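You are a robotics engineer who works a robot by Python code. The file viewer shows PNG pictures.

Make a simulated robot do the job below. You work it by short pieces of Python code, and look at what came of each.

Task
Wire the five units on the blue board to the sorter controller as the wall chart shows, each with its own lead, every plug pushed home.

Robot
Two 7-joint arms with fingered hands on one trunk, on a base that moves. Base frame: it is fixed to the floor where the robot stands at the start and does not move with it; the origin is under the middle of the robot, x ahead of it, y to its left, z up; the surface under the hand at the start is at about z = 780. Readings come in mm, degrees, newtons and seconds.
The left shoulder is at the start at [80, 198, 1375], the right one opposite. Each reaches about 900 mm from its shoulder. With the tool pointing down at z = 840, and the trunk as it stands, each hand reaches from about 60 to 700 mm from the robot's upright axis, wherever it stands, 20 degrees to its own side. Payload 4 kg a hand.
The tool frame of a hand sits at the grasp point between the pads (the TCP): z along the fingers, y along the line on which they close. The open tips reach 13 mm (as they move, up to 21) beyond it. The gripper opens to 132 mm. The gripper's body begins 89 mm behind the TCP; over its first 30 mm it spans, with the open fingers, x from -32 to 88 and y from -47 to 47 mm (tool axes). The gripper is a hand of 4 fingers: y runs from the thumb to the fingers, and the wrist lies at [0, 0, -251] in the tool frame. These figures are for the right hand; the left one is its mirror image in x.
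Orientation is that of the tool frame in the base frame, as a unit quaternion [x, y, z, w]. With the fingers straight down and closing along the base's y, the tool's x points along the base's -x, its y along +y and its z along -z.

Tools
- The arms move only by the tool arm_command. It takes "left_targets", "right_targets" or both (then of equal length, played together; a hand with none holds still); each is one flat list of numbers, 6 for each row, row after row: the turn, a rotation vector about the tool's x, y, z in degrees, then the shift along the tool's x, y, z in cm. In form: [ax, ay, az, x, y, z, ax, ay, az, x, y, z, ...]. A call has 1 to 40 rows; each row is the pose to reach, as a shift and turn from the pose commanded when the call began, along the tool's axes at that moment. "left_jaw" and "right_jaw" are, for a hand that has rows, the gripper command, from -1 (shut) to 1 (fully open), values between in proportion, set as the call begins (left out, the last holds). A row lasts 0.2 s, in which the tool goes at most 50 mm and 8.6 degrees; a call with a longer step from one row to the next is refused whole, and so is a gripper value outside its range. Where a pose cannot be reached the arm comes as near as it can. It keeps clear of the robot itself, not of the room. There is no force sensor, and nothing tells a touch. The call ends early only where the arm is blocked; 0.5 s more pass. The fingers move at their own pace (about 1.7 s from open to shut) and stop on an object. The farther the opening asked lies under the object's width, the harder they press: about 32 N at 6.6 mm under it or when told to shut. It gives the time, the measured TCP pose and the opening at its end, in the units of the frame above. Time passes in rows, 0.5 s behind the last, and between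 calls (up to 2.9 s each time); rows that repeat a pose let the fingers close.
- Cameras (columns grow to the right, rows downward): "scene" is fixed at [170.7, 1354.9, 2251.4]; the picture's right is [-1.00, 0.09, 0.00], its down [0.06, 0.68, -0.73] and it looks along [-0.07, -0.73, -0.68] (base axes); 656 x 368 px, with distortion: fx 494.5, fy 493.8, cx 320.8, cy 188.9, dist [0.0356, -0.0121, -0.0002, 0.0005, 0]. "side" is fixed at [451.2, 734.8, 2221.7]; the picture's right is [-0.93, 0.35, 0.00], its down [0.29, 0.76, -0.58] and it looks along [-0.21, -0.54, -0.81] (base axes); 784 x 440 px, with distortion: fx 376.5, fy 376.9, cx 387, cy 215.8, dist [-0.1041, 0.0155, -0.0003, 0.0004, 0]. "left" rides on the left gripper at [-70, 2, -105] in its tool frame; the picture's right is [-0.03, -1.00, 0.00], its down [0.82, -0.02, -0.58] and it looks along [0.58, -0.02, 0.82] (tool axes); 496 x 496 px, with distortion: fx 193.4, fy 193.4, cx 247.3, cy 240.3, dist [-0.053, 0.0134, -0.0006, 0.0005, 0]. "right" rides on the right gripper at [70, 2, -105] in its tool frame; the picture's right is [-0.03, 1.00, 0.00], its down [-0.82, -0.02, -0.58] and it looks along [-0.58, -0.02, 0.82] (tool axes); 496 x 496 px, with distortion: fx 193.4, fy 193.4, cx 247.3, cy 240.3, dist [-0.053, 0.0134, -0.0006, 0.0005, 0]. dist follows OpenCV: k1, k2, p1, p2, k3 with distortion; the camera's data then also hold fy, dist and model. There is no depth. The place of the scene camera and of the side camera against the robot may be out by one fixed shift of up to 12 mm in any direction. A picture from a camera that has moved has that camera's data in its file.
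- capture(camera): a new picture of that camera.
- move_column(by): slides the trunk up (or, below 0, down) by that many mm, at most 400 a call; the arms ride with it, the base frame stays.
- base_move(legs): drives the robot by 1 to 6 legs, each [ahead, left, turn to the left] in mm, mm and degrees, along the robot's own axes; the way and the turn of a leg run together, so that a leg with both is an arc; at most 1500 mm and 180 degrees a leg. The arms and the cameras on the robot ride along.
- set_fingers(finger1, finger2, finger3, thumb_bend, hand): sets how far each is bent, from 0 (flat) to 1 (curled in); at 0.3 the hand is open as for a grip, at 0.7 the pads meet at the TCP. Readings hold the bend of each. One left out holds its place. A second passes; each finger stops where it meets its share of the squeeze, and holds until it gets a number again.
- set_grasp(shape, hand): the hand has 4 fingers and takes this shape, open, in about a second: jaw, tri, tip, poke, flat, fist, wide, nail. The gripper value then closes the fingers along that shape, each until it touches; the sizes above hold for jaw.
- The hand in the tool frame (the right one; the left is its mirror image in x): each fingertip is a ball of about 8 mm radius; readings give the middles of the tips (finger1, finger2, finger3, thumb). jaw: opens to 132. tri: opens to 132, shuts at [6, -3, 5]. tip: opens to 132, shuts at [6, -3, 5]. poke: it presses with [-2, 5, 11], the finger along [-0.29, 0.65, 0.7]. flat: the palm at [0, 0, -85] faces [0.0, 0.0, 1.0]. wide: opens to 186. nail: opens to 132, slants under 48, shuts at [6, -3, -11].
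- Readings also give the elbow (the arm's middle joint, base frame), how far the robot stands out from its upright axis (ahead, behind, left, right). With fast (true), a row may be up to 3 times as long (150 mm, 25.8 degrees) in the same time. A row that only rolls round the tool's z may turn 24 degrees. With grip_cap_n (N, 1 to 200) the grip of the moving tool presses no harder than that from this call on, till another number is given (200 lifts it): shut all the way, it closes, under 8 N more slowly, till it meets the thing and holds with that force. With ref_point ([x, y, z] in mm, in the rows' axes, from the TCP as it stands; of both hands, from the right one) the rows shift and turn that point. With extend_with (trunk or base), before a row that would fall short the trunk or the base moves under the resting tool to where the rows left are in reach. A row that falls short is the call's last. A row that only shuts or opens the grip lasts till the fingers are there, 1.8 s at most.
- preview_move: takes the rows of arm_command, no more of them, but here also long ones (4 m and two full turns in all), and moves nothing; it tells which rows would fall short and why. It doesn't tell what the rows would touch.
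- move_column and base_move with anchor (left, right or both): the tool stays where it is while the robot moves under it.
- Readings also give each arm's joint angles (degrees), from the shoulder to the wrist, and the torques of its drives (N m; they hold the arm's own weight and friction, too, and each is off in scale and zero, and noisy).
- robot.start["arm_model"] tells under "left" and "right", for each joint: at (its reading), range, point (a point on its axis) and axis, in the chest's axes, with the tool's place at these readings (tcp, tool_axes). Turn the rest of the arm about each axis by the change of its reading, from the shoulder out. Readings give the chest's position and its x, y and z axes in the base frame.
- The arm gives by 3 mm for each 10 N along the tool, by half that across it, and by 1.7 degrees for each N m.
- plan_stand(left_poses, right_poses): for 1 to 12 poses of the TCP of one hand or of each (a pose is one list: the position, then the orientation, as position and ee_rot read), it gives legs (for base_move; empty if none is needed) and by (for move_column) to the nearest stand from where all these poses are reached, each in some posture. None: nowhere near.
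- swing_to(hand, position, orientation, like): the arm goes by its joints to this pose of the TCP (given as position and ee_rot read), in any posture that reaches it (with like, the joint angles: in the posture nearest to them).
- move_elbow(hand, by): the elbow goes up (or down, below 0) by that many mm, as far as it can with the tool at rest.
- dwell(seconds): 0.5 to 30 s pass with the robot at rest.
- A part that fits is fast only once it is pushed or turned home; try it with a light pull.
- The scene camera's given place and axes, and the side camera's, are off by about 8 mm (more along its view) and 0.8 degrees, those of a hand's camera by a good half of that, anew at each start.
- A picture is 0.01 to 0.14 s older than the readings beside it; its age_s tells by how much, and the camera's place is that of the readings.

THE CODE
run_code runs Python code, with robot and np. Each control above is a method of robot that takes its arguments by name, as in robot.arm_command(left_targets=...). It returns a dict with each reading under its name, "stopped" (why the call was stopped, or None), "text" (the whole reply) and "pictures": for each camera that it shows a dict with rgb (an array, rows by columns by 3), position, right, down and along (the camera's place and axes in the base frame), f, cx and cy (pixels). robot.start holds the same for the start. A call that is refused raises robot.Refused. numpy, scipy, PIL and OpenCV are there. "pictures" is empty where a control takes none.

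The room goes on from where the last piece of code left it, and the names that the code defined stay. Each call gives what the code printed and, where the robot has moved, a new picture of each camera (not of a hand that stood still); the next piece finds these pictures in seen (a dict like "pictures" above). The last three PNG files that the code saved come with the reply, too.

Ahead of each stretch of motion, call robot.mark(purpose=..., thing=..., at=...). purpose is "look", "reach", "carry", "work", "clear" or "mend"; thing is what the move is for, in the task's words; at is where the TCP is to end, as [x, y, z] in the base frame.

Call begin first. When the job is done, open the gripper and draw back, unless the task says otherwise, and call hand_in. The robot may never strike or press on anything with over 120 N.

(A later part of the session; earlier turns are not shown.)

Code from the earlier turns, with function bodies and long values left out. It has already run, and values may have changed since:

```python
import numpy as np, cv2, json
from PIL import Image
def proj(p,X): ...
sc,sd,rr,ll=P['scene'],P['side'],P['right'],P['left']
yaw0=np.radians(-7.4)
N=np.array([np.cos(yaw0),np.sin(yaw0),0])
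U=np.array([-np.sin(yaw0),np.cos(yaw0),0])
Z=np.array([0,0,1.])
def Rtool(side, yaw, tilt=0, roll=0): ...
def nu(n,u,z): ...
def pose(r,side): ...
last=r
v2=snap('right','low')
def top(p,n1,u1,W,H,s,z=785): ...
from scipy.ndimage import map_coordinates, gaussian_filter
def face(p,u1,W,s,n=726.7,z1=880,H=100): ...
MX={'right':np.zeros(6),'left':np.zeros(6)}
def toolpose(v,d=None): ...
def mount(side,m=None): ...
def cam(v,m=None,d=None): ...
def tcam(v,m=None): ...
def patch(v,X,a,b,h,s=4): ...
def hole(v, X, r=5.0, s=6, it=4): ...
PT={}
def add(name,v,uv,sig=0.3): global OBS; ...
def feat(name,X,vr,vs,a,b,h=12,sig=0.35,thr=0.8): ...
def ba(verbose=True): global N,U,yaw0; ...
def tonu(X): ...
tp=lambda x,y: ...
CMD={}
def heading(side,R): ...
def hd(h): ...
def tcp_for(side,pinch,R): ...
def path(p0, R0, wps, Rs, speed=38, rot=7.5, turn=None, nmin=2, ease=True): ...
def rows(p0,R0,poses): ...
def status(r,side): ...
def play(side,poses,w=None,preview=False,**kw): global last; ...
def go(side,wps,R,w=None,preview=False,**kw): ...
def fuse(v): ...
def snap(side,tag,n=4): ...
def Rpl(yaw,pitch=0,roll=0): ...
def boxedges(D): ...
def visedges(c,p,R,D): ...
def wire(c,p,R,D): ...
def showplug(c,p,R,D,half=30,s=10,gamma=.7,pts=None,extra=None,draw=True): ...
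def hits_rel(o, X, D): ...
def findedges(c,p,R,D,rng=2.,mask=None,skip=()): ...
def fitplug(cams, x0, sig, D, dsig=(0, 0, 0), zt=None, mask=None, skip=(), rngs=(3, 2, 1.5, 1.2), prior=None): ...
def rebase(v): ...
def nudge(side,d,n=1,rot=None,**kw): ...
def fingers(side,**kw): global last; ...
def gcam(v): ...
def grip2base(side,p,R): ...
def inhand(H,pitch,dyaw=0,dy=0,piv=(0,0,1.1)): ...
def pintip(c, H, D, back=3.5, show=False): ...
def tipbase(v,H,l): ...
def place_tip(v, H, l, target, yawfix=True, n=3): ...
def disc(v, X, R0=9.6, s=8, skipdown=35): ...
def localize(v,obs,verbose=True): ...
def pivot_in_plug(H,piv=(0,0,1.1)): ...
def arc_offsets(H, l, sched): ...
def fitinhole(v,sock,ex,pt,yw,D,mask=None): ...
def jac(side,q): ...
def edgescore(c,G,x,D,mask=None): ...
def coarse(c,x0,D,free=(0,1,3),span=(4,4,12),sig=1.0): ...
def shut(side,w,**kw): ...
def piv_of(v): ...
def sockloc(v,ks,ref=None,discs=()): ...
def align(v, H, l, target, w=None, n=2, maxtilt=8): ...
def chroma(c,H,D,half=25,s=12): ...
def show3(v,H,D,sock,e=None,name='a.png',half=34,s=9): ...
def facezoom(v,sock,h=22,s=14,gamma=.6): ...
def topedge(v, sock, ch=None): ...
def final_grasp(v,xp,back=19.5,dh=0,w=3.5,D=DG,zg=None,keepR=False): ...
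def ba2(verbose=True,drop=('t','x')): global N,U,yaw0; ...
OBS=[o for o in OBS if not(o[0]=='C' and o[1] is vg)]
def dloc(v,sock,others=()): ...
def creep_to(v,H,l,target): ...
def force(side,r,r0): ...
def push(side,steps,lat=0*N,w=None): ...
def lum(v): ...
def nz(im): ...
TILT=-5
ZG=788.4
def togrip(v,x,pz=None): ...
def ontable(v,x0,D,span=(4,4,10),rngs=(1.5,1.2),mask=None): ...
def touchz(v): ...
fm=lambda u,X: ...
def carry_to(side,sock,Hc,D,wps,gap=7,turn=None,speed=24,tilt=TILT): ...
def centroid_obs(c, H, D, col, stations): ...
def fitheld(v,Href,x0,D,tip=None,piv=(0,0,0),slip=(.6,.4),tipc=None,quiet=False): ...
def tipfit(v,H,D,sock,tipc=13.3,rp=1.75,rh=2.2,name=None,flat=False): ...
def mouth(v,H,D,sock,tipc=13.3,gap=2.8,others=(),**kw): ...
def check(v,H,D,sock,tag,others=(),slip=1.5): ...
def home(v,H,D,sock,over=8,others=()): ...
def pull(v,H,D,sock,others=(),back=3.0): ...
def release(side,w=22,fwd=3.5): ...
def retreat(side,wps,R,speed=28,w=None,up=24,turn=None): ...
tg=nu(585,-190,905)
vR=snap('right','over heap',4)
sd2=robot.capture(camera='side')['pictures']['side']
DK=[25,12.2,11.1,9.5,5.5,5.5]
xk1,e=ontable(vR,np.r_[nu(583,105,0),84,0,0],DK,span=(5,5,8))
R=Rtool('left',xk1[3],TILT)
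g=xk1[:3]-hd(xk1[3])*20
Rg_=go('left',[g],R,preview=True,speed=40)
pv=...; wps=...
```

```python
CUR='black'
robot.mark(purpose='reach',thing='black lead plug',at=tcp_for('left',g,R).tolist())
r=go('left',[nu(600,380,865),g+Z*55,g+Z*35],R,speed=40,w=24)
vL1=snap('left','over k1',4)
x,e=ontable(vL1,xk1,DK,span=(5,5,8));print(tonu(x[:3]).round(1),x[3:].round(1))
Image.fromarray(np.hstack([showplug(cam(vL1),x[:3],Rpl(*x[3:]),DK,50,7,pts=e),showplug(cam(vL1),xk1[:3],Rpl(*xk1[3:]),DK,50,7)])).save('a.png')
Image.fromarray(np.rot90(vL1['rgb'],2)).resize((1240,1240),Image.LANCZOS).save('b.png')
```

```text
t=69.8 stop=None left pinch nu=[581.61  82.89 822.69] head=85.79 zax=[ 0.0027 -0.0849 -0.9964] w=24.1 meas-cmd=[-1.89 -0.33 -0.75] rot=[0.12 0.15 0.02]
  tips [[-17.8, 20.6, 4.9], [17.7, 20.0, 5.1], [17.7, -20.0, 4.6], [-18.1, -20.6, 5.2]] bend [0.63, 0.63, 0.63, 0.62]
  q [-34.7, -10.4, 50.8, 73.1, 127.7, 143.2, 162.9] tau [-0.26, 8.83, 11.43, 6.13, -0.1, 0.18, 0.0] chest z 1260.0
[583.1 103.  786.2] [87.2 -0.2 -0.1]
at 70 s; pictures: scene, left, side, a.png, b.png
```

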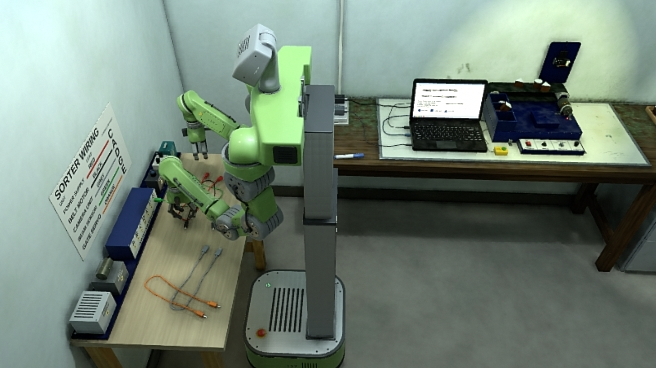

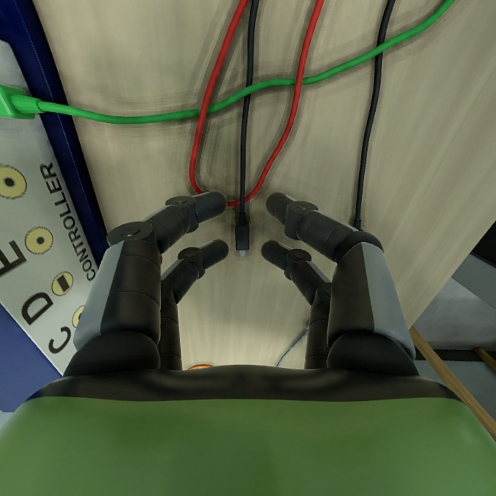

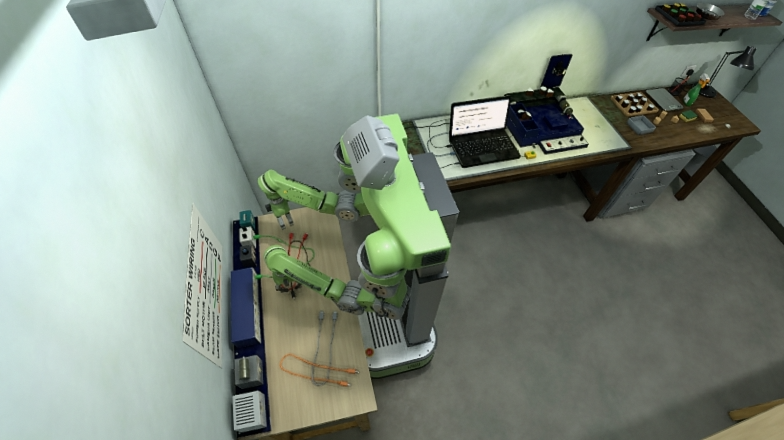

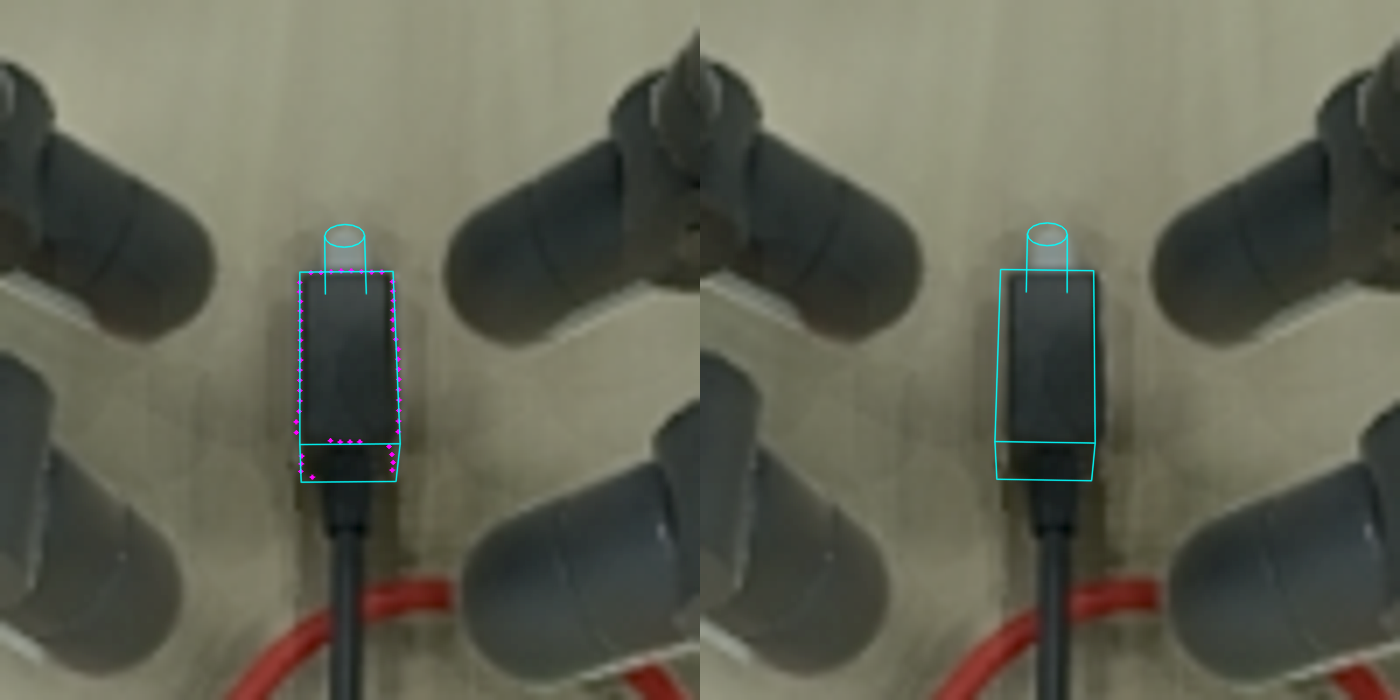

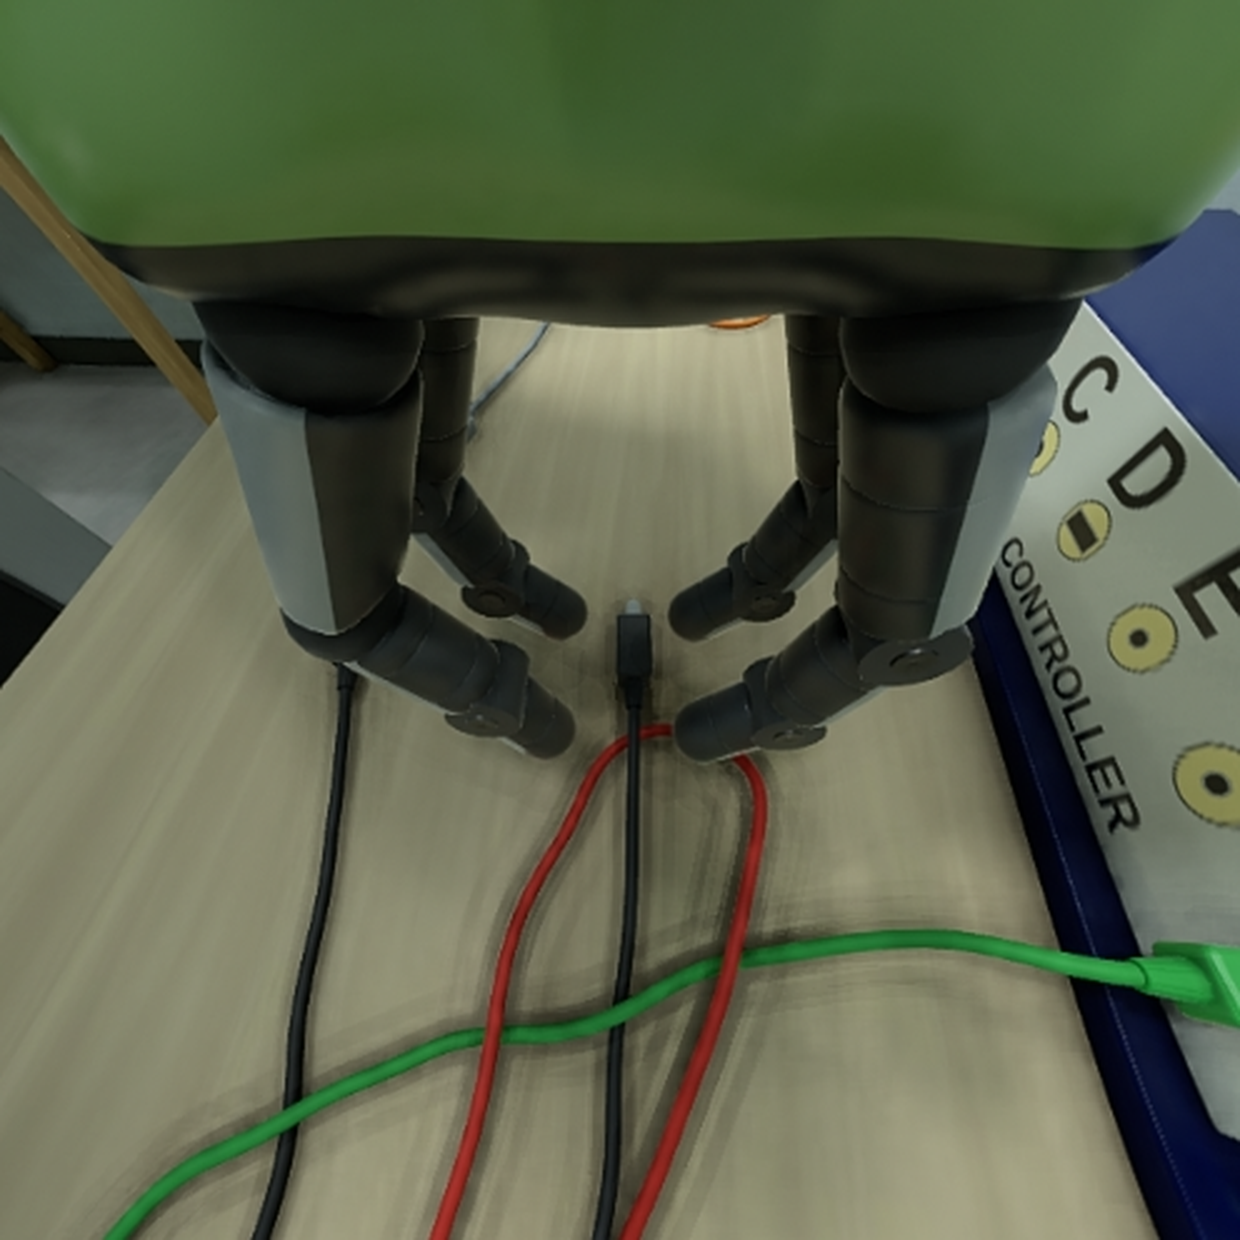

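```python
for k in 'DEF': add(k,vL1,hole(vL1,PT[k],r=8 if k=='D' else 5),.35)
ba2(False);print(mount('left')[0].round(2),MX['left'].round(2),vL1['d'].round(2))
def grasp(v,xp,D,back=20,tilt=TILT,zg=787.3,dh=0):
    side=v['side'];pm,Rm=toolpose(v);pc,Rc_=CMD[side];CMD[side]=((pm+pc)/2,Rc_)
    R=Rtool(side,xp[3]+dh,tilt);g=xp[:3]-hd(xp[3])*back;g[2]=zg
    p0=grip2base(side,*CMD[side])[0];mid=g.copy();mid[2]=(g[2]+p0[2])/2
    r0=last;go(side,[mid,g],R,speed=13);print('F',force(side,last,r0))
    vo=snap(side,'open at plug',4);touchz(vo)
    x,e=ontable(vo,xp,D,span=(2,2,4));H0=togrip(vo,x);print('open',H0.round(2),'pivot',pivot_in_plug(H0,(0,0,0)).round(2))
    Image.fromarray(showplug(cam(vo),x[:3],Rpl(*x[3:]),D,55,7,pts=e)).save('a.png')
    return vo,H0
def close(vo,H0,D):
    side=vo['side'];shut(side,0);v=snap(side,'closed',4)
    Hs=H0.copy();l=pivot_in_plug(H0,(0,0,0));Hs[3]=0;Hs[:3]=-Rpl(*Hs[3:])@[l[0],0,l[2]]
    Hs[2]-=grip2base(side,*toolpose(v))[0][2]-grip2base(side,vo['tcp'],vo['R'])[0][2]
    Hc,e=fitheld(v,Hs,Hs,D,slip=(1.5,.4))
    Image.fromarray(showplug(gcam(v),Hc[:3],Rpl(*Hc[3:]),D,55,7,pts=e)).save('b.png')
    return v,Hc
xk1,e=ontable(vL1,x,DK,span=(2,2,4));print(tonu(xk1[:3]).round(1),xk1[3:].round(1))
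vo,H0=grasp(vL1,xk1,DK,tilt=-7)
l=pivot_in_plug(H0,(0,0,0))
if -21.5<l[0]<-17.5 and abs(l[1])<3 and l[2]<3.7: vc_,Hc=close(vo,H0,DK)
```

```text
[ -70.32    0.66 -104.8 ] [-0.33 -1.26  2.33  0.27  0.68  0.16] [ 0.29  0.6  -0.03  0.03 -0.   -0.  ]
[583.5 103.9 786.2] [87.2 -0.2 -0.1]
t=70.9 stop=None left pinch nu=[584.7   83.32 790.35] head=87.00 zax=[ 0.0069 -0.1157 -0.9933] w=24.7 meas-cmd=[-0.52 -0.69  2.94] rot=[ 0.33  0.18 -0.24]
  tips [[-17.8, 20.6, 4.9], [18.4, 19.1, 4.9], [17.7, -20.0, 4.6], [-18.1, -20.6, 5.2]] bend [0.63, 0.63, 0.63, 0.62]
  q [-33.6, -8.7, 42.7, 76.0, 135.7, 134.3, 169.8] tau [0.03, 7.57, 9.1, 5.05, -0.07, 0.0, 0.07] chest z 1260.2
F [ 1.  -0.8 -5.2]
pinch z 790.30
open [20.94 -0.58 -1.6  -0.19  6.47 -0.19] pivot [-20.63   0.5    3.96]
at 71 s; pictures: scene, left, side, a.png
```

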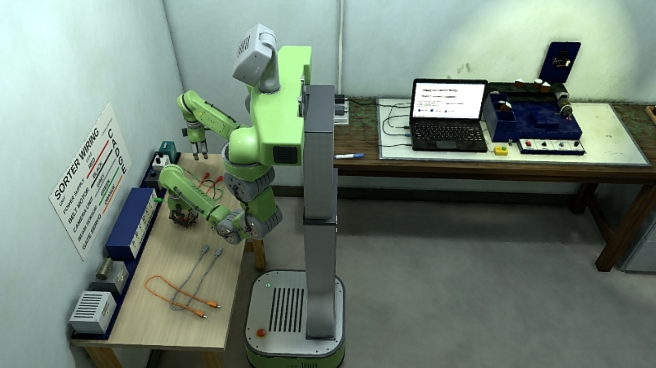

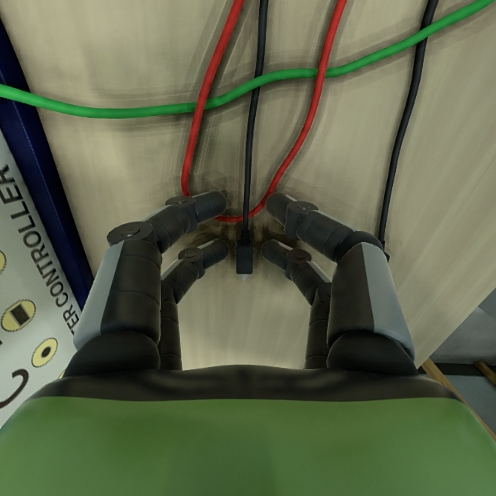

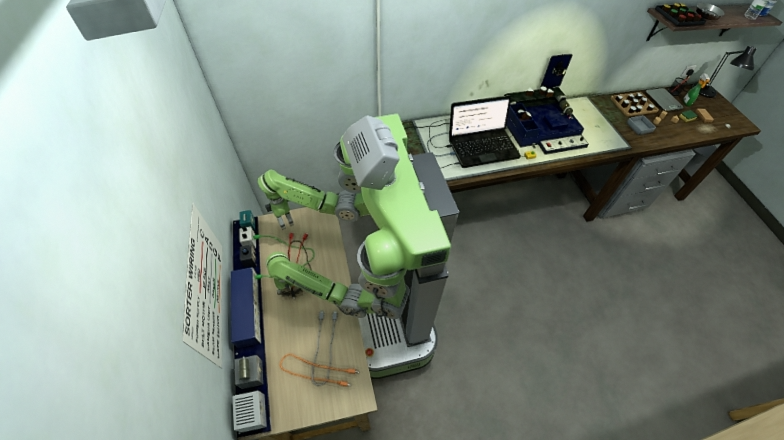

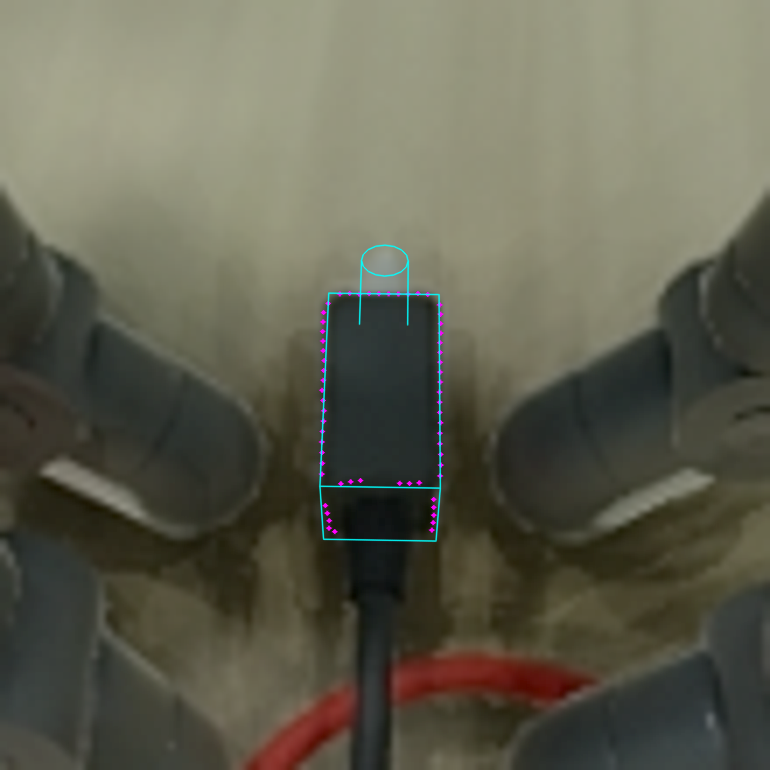

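```python
PT['A']=PT['G']+U*240
vc_,Hc=close(vo,H0,DK)
THING='black lead plug to socket A'
p0=grip2base('left',*CMD['left'])[0]
R=Rtool('left',np.degrees(yaw0),-7)
wp=lambda tg:[p0+Z*16+U*15,nu(600,190,806),nu(650,243,812),tg-N*12-Z*4]
print(go('left',wp(nu(688,243,835))+[nu(688,243,835)],R,preview=True,speed=24)['text'].split('\n')[0])
```

```text
t=72.4 stop=None left pinch nu=[584.5   83.45 787.95] head=87.32 zax=[ 0.0106 -0.121  -0.9926] w=2.4 meas-cmd=[-0.65 -0.5   0.64] rot=[0.02 0.   0.09]
  tips [[-18.1, 5.1, 3.9], [18.2, 11.9, 4.1], [18.4, -11.6, 3.8], [-18.1, -3.3, 4.2]] bend [0.71, 0.69, 0.69, 0.72]
  q [-33.4, -8.8, 42.4, 76.4, 136.3, 133.7, 170.1] tau [-0.61, 7.42, 9.26, 5.36, 0.1, 0.08, 0.06] chest z 1260.0
held [20.57 -0.1  -0.51  0.04  3.78 -0.11] pivot [-20.49   0.11   1.86] was [-20.87   0.01   1.83] W 11.9 nco 5 sd [0.66 0.13 0.86 0.3  2.47 0.93]
every row is in reach
at 72 s; pictures: scene, left, side, b.png
```

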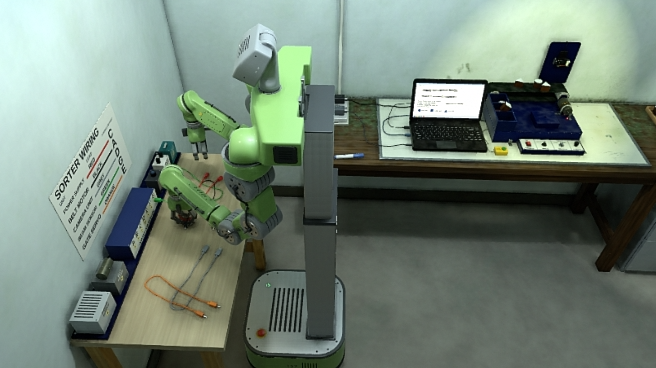

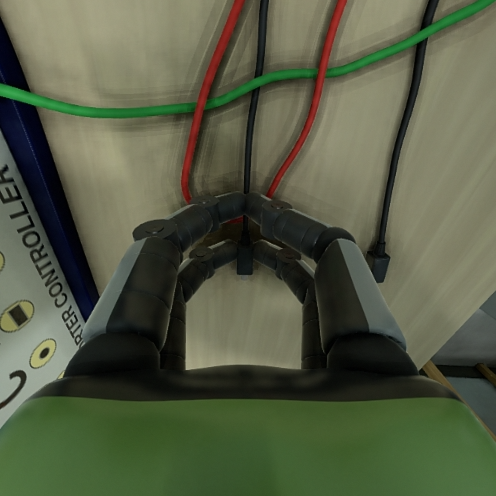

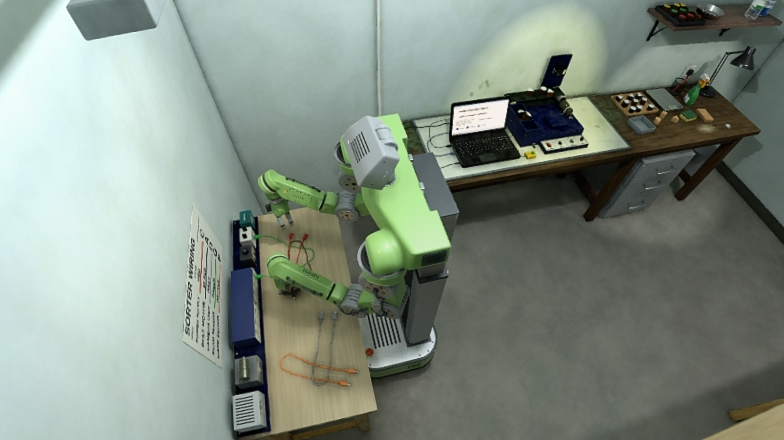

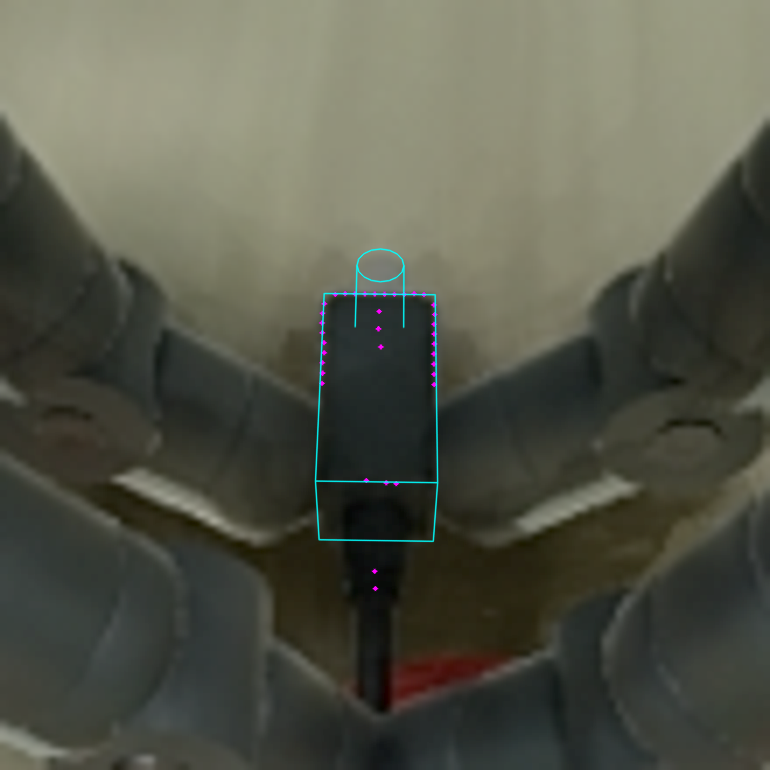

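```python
r=carry_to('left','A',Hc,DK,wp,tilt=-6,gap=9)
v=snap('left','k1 pre',4);vA=v
Image.fromarray(face(cam(v),480,480,3,n=725)).save('b.png')
Hb,e=fitheld(v,Hc,Hc,DK,slip=(.8,.4))
show3(v,Hb,DK,'A',e)
```

```text
t=76.2 stop=None left pinch nu=[686.02 243.21 833.82] head=-7.70 zax=[-0.106  -0.0011 -0.9944] w=2.6 meas-cmd=[0.1  1.55 1.41] rot=[-0.06  0.09  0.  ]
  tips [[-18.1, 5.1, 3.9], [18.2, 11.9, 4.1], [18.4, -11.6, 3.8], [-17.9, -4.7, 2.6]] bend [0.71, 0.69, 0.69, 0.73]
  q [-9.3, -7.9, 70.8, 41.4, 125.3, 142.5, 43.4] tau [-0.27, 10.87, 12.37, 5.81, -0.11, 0.02, 0.05] chest z 1260.0
held [20.66 -0.31  0.24 -0.08  5.78  0.25] pivot [-20.58   0.29   1.84] was [-20.49   0.11   1.86] W 12.5 nco 5 sd [0.32 0.13 0.35 0.31 0.72 0.96]
at 76 s; pictures: scene, left, side, b.png, a.png
```

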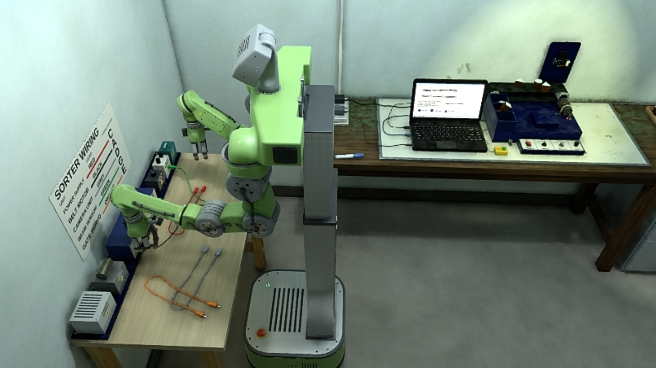

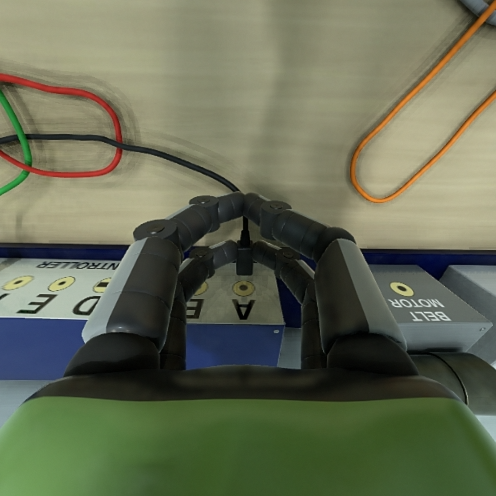

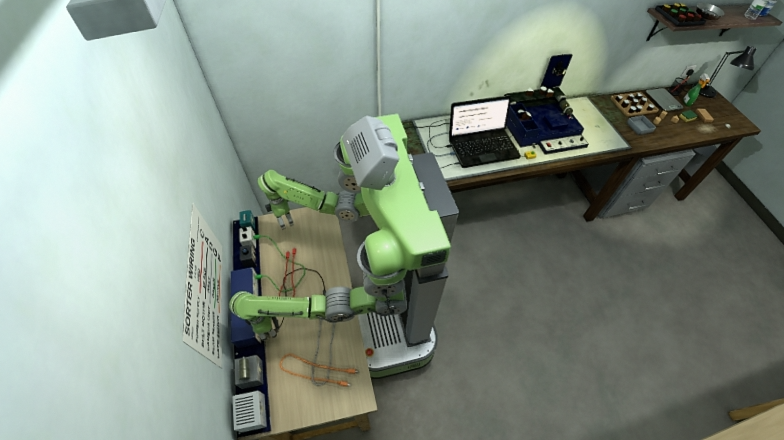

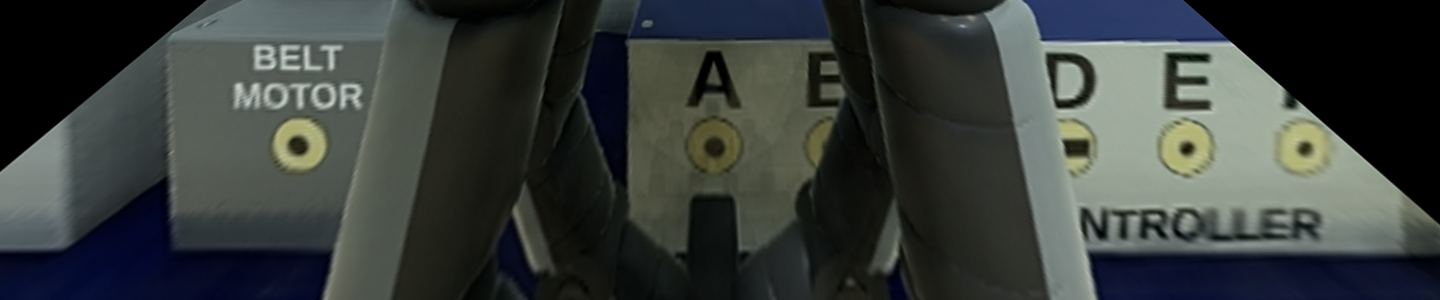

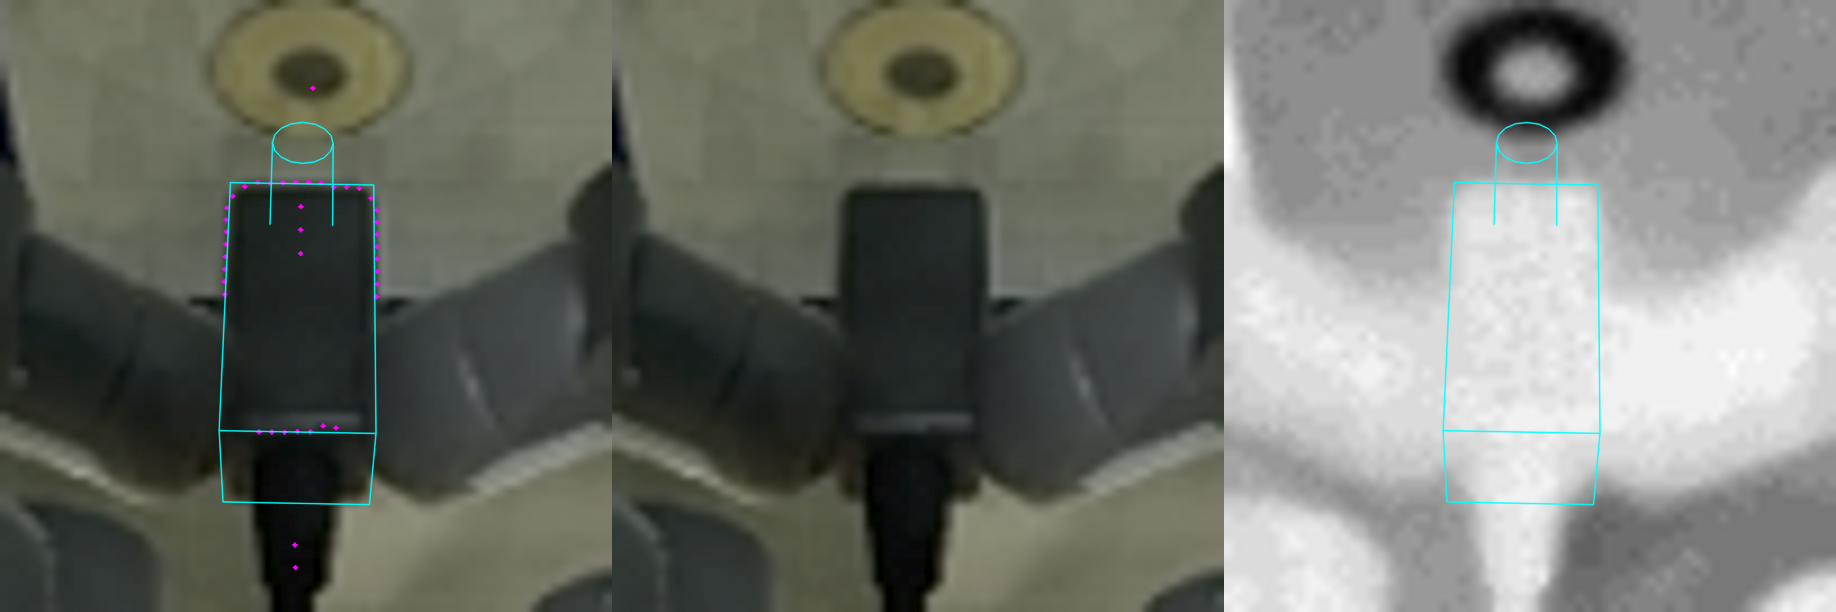

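```python
PT['belt']=nu(725.5,381,829.3)
def hole(v,X,r=5.0,s=6,it=4):
    X=np.array(X,float)
    A=patch(v,X,-U,-Z,14,s).astype(float);g=A[...,:2].mean(2);yl=np.clip(A[...,:2].mean(2)-A[...,2],0,None)
    xs=np.arange(g.shape[1])/s-14;xx,yy=np.meshgrid(xs,xs)
    k=gaussian_filter(g,5*s)-gaussian_filter(g,1.5*s)+1.5*gaussian_filter(yl,5*s);k[np.hypot(xx,yy)>6]=-1e9
    j,i=np.unravel_index(k.argmax(),k.shape);c=np.array([xs[i],xs[j]])
    for _ in range(it):
        m=np.hypot(xx-c[0],yy-c[1])<r;lo=g[m].min();hi=np.percentile(g[m],80)
        w=np.clip(lo+.7*(hi-lo)-g,0,None)*m;c=np.array([(w*xx).sum(),(w*yy).sum()])/w.sum()
    return proj(cam(v),X-U*c[0]-Z*c[1])
for k in ['A','E','F','belt']: add(k,vA,hole(vA,PT[k],r=6 if k in('A','belt') else 5),.25)
for k in 'CD': add(k,vo,hole(vo,PT[k],r=8 if k=='D' else 6),.35)
add('belt',v2,hole(v2,PT['belt'],r=6),.4)
for k in 'ABC': add(k,vR,hole(vR,PT[k],r=6),.4)
add('cam',vR,hole(vR,PT['cam'],r=8),.3)
ba2()
Hb,e=fitheld(vA,Hc,Hb,DK,slip=(.8,.4))
print('tip-sock',tonu(tipbase(vA,Hb,9.5)-PT['A']).round(2),disc(vA,PT['A']),hole(vA,PT['A'],6))
show3(vA,Hb,DK,'A',e)
Image.fromarray(np.vstack([face(cam(w_),480,480,3,n=725) for w_ in (vA,v2,vR,vo)])).save('b.png')
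```

```text
right mount [  74.52    0.91 -108.6 ] [0.51 0.03 0.15] sd [0.31 0.26 0.56 0.06 0.08 0.07]
left mount [ -69.63   -0.04 -105.49] [0.07 0.2  0.35] sd [0.51 0.52 0.64 0.14 0.23 0.12]
yaw -7.75 0.11
('start', {}, 0.19, [-0.1, 0.1, -0.0])
('base', {}, 0.24, [-0.4, 0.3, 0.2])
('low', {'xa': [-0.47, -1.46], 'xb': [1.02, 1.12]}, 0.31, [0.2, 0.2, 0.4])
('over g2', {}, 0.18, [1.0, -0.1, -0.7])
('at g2', {}, 0.18, [-0.5, -0.4, 0.1])
('g2 pre G', {}, 0.03, [0.1, 0.2, 0.1])
('g2 near G b', {}, 0.2, [-0.4, -0.1, -0.7])
('g2 pre G 3', {}, 0.08, [0.1, -0.1, 0.3])
('g2 released', {}, 0.09, [-0.3, -0.0, -0.2])
('g1 pre', {}, 0.01, [0.0, 0.1, 0.0])
('g2 regrip', {}, 0.1, [-0.2, -0.0, -0.7])
('g2 down', {}, 0.13, [0.3, -0.5, 0.7])
('behind g1', {}, 0.23, [0.5, -0.2, 0.5])
('over k1', {'E': [-0.9, -0.2], 'F': [3.73, 0.46]}, 1.58, [0.2, 0.8, -0.1])
('k1 pre', {}, 0.05, [-0.6, -0.2, 0.2])
('open at plug', {}, 0.17, [0.0, -0.1, -0.2])
('over heap', {}, 0.14, [0.1, 0.2, 0.1])
A [725.2 242.2 829.2] [0.43 0.3  0.58]
B [725.2 202.3 829.3] [0.37 0.3  0.58]
C [725.3 162.2 829.3] [0.34 0.29 0.58]
D [725.2 122.3 829.2] [0.32 0.28 0.58]
E [725.2  82.3 829.2] [0.31 0.28 0.58]
F [725.3  42.1 829.2] [0.32 0.26 0.58]
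G [725.2   2.3 829.2] [0.34 0.25 0.57]
beam [ 725.8 -197.8  828.8] [0.5  0.5  0.68]
belt [725.5 382.5 829.5] [1.26 1.29 1.02]
cam [ 725.8 -102.5  828.7] [0.51 0.39 0.64]
servo [ 724.9 -291.   829.1] [1.26 1.81 1.03]
held [20.45 -0.31  0.01 -0.17  5.31  0.54] pivot [-20.36   0.27   1.88] was [-20.49   0.11   1.86] W 12.5 nco 5 sd [0.32 0.13 0.35 0.31 0.74 0.96]
tip-sock [-10.4    0.7    2.43] (array([243.09840753, 287.62327484]), np.float64(9.62932849393641), 36) [243.01102726 287.05750111]
at 76 s; pictures: a.png, b.png
```

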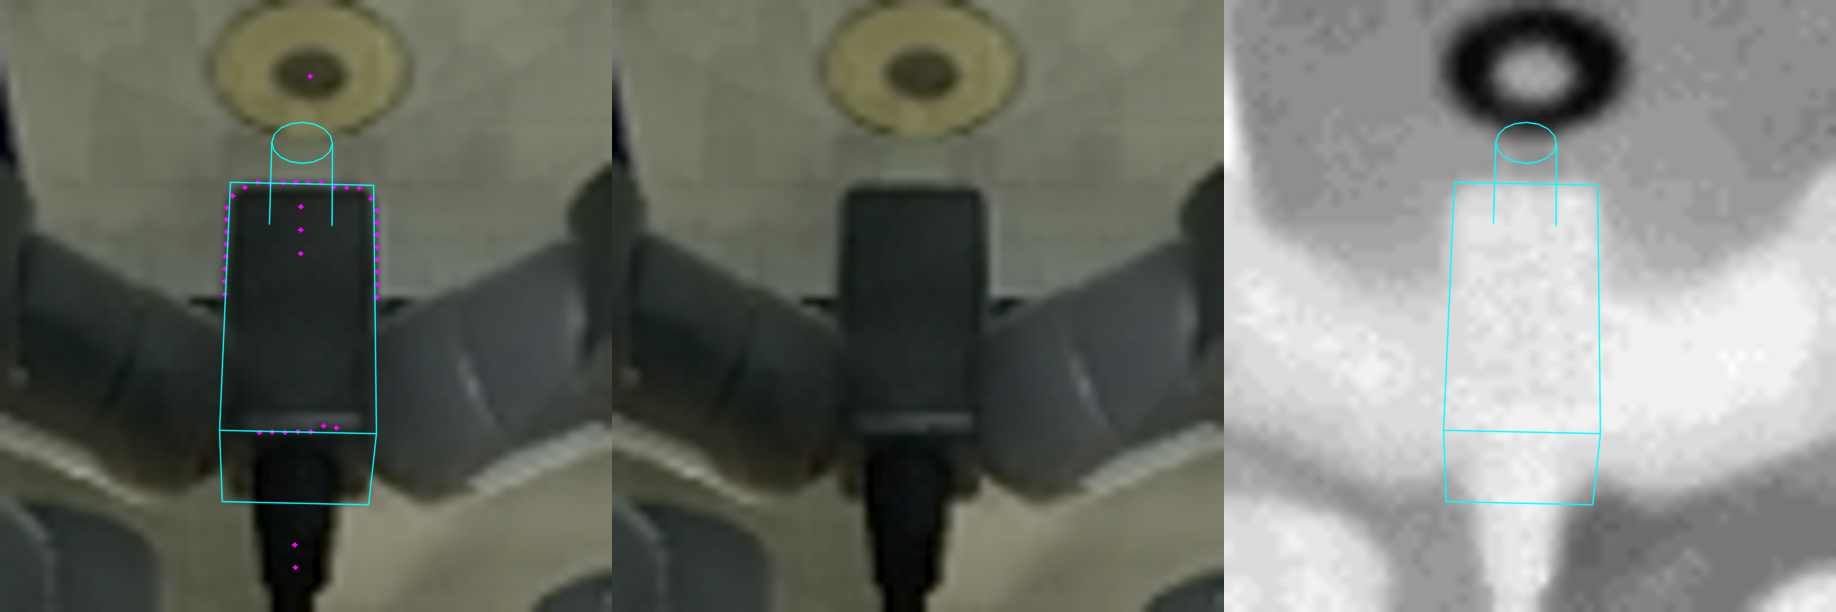

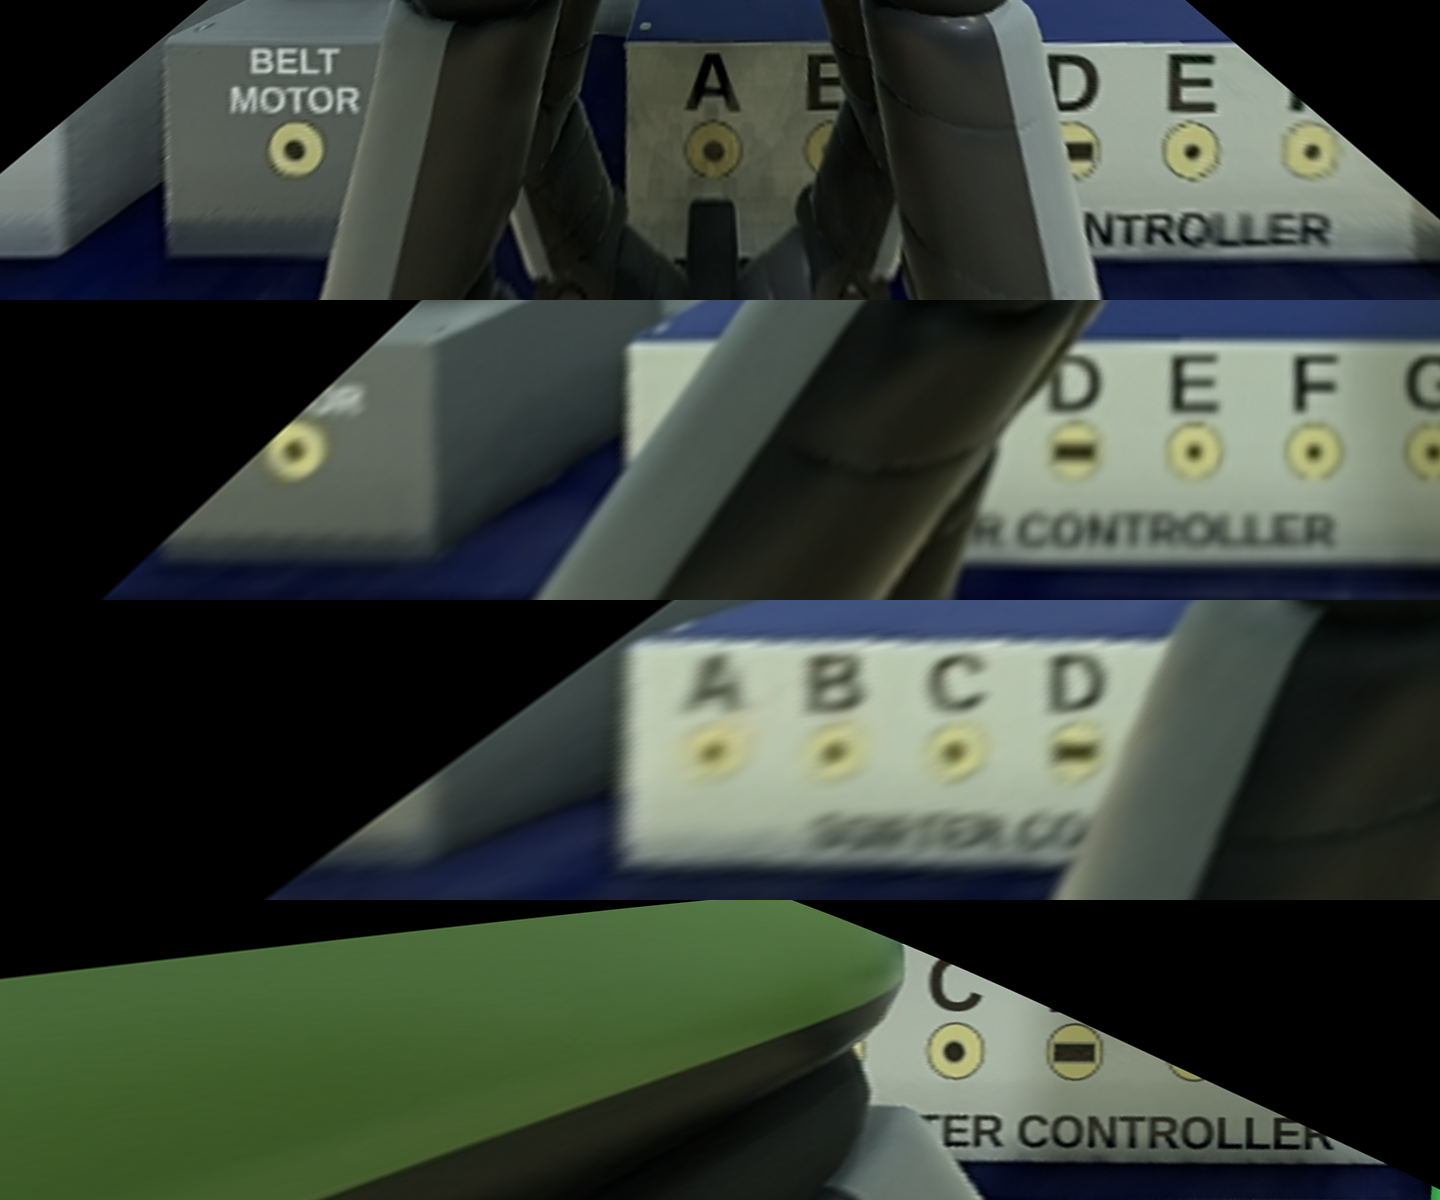

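```python
OBS=[o for o in OBS if not(o[1] is vL1 and o[0] in 'EF')]
for k in 'EF': add(k,vL1,hole(vL1,PT[k],r=4.5),.4)
print([(o[0],(proj(cam(vL1),PT[o[0]])-o[2]).round(2)) for o in OBS if o[1] is vL1])
OBS=[o for o in OBS if not(o[1] is vL1 and np.abs(proj(cam(vL1),PT[o[0]])-o[2]).max()>2.5)]
ba2(False);print(mount('left')[0].round(2),MX['left'].round(2),tonu(vA['d'][:3]).round(2))
DOFF={'right':np.array([.05,-.35]),'left':np.array([-.05,-.5])}
RH={k:(8 if k in('D','cam') else 6 if k in('A','B','C','belt','pw') else 5) for k in ['A','B','C','D','E','F','G','cam','beam','servo','belt','pw']}
def dloc(v,sock,others=()):
    ob={k:hole(v,PT[k],r=RH[k]) for k in others}
    uv,rad,n=disc(v,PT[sock]);ob[sock]=uv+DOFF[v['side']];localize(v,ob);print('disc r %.2f n %d'%(rad,n))
# redo the on-table reference with the refined mount
x,e=ontable(vo,xk1,DK,span=(2,2,4));H0=togrip(vo,x);print('open',H0.round(2),pivot_in_plug(H0,(0,0,0)).round(2))
Hb,e=fitheld(vA,Hc,Hb,DK,slip=(.8,.4));print('tip-sock',tonu(tipbase(vA,Hb,9.5)-PT['A']).round(2))
robot.mark(purpose='work',thing='black lead plug into socket A',at=(PT['A']-N*39+Z*7).tolist())
v,Hb2=mouth(vA,Hb,DK,'A',tipc=9.5,gap=1.8,others=['E','belt'],rp=2.75,rh=3.15,flat=True)
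```

```text
[('D', array([-0.28, -0.01])), ('E', array([-0.9, -0.2])), ('F', array([-2.41, -0.83]))]
[ -69.09   -0.09 -106.3 ] [ 0.9  -2.    0.83  0.06 -0.21  0.33] [-0.36 -0.13  0.11]
open [20.21 -0.49 -1.47 -0.18  6.5  -0.22] [-19.91   0.41   3.75]
held [20.35 -0.19 -0.18 -0.08  4.85  0.82] pivot [-20.26   0.19   1.9 ] was [-20.49   0.11   1.86] W 12.6 nco 5 sd [0.32 0.13 0.36 0.31 0.75 0.96]
tip-sock [-10.36   0.74   2.32]
t=76.9 stop=None left pinch nu=[692.67 243.1  831.42] head=-7.59 zax=[-0.1061 -0.0013 -0.9944] w=2.6 meas-cmd=[-1.1   0.41 -0.08] rot=[-0.01  0.11  0.17]
  tips [[-18.1, 5.1, 3.9], [18.2, 11.9, 4.1], [18.4, -11.6, 3.8], [-17.9, -4.7, 2.6]] bend [0.71, 0.69, 0.69, 0.73]
  q [-9.2, -5.4, 68.6, 40.6, 126.1, 141.5, 44.1] tau [-0.36, 10.79, 12.87, 6.1, -0.14, 0.03, 0.05] chest z 1262.0
loc [0.4  0.1  0.34] {'E': [0.03, 0.04], 'belt': [0.04, 0.14], 'A': [-0.04, -0.07]}
disc r 9.69 n 36
tipfit px [-0.14 -0.95 -0.01  0.29  0.63] sd [0.07 0.04] rms 1.38
held [20.31 -0.3  -0.82 -0.27  3.02  0.21] pivot [-20.24   0.21   1.89] was [-20.26   0.19   1.9 ] W 12.6 nco 5 sd [0.19 0.08 0.21 0.2  0.54 0.71]
tip-sock: rigid [-2.13  0.31 -0.4 ] body [-2.08  0.27 -0.14] with tip [-2.25  0.16 -1.34] seen-cmd [-0.31  0.22 -0.31]
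at 77 s; pictures: scene, left, side, c.png, a.png
```

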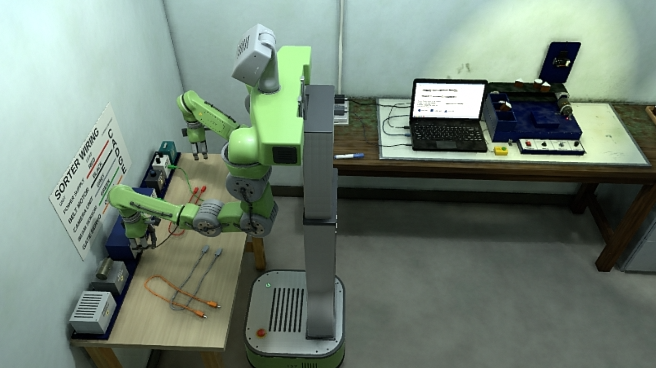

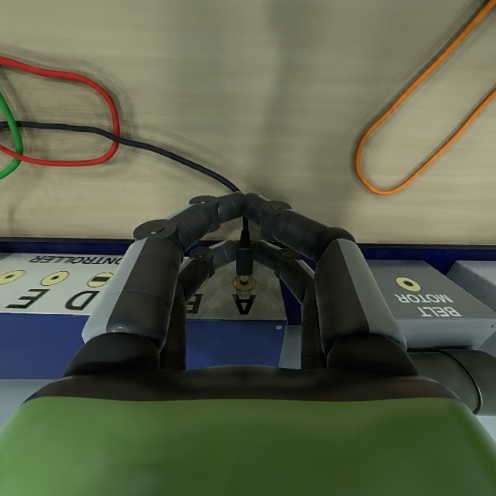

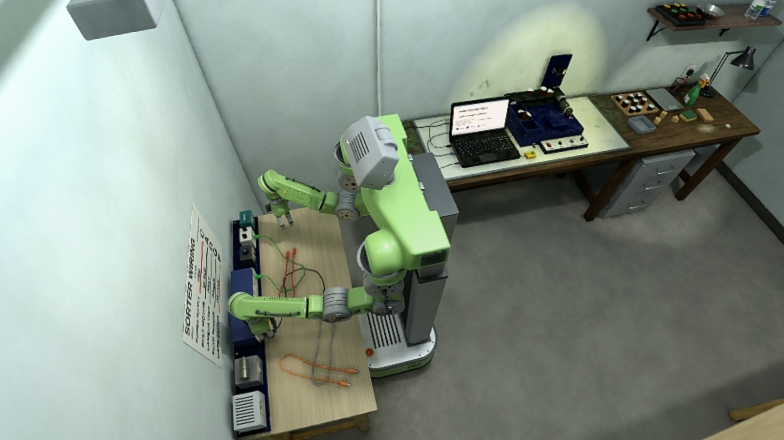

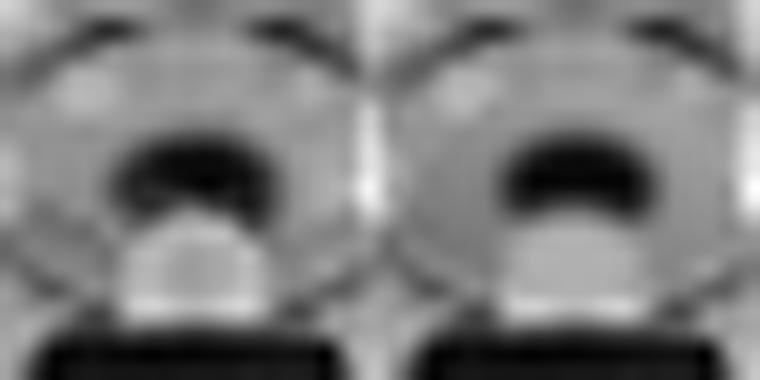

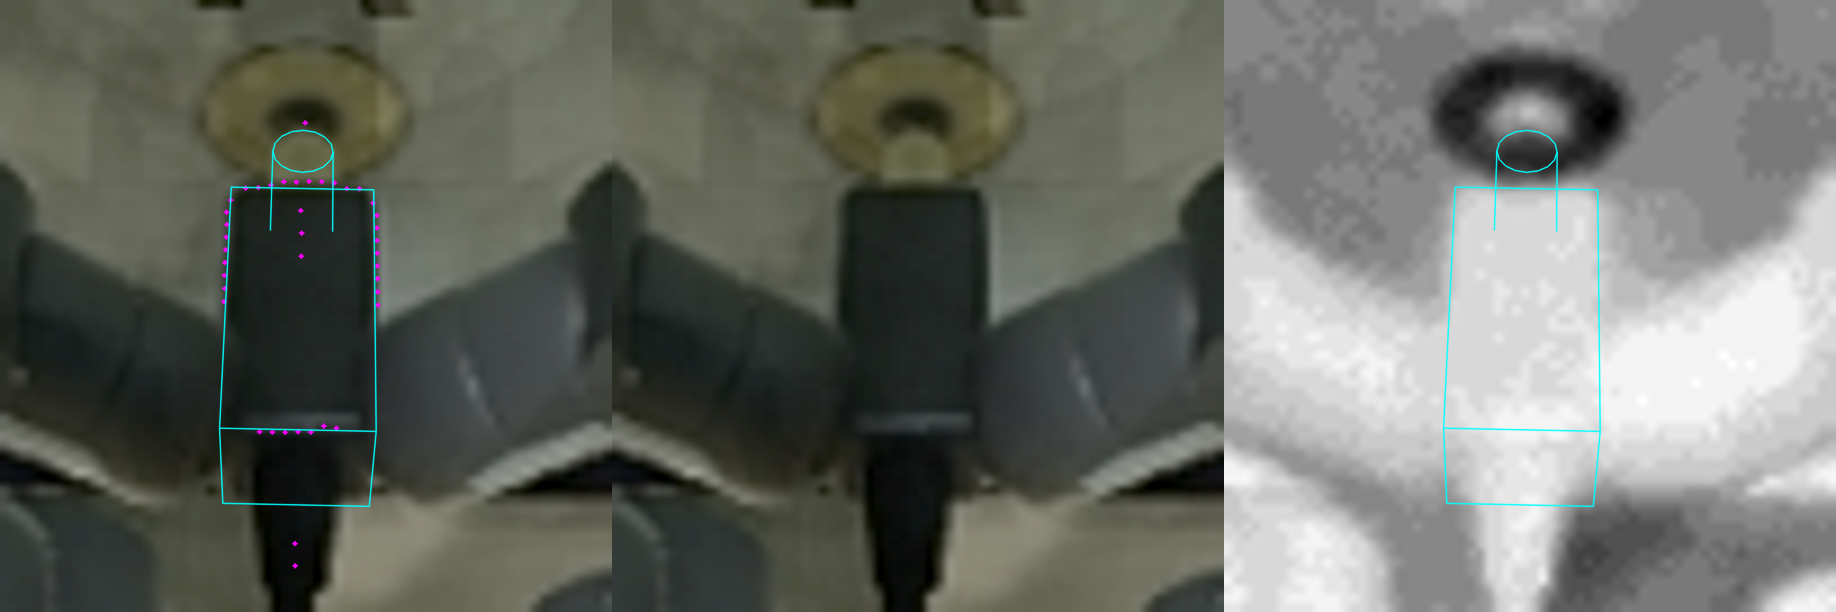

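```python
Hb2,_=fitheld(v,Hb,Hb,DK,slip=(.3,.2))
R0_=last;CMD['left']=toolpose(v)
r=push('left',(1.5,4,7),-U*.2+Z*.4)
v,Hb3,e=check(v,Hb2,DK,'A','in',others=['E','belt'])
show3(v,Hb2,DK,'A',e)
```

```text
held [20.38 -0.22  0.01 -0.12  5.33  0.85] pivot [-20.29   0.2    1.89] was [-20.26   0.19   1.9 ] W 12.6 nco 5 sd [0.18 0.13 0.28 0.31 0.74 0.97]
t=77.8 stop=None left pinch nu=[698.26 242.04 832.02] head=-7.59 zax=[-0.1059 -0.0033 -0.9944] w=2.6 meas-cmd=[-2.19 -0.66  0.43] rot=[-0.12 -0.01  0.07]
  tips [[-18.1, 5.1, 3.9], [18.2, 11.9, 4.1], [18.4, -11.6, 3.8], [-17.9, -4.7, 2.6]] bend [0.71, 0.69, 0.69, 0.73]
  q [-9.1, -3.2, 67.2, 39.6, 126.4, 141.2, 44.3] tau [-0.4, 13.6, 13.57, 6.62, -0.24, -0.61, 0.03] chest z 1261.7
loc [-0.44  0.59  0.13] {'E': [0.05, 0.03], 'belt': [0.16, 0.02], 'A': [-0.08, -0.11]}
disc r 9.75 n 36
held [20.19 -0.04 -0.57  0.42  3.76  0.85] pivot [-20.1    0.22   1.89] was [-20.29   0.2    1.89] W 12.6 nco 5 sd [0.34 0.13 0.36 0.3  0.69 0.94]
in face-sock [-7.   -0.04 -0.17] rigid [-6.75 -0.2   0.38] seen-cmd [-2.17 -0.28  0.02] F [ 5.  -0.7 -0.8] edge -2.7
at 78 s; pictures: scene, left, side, a.png
```

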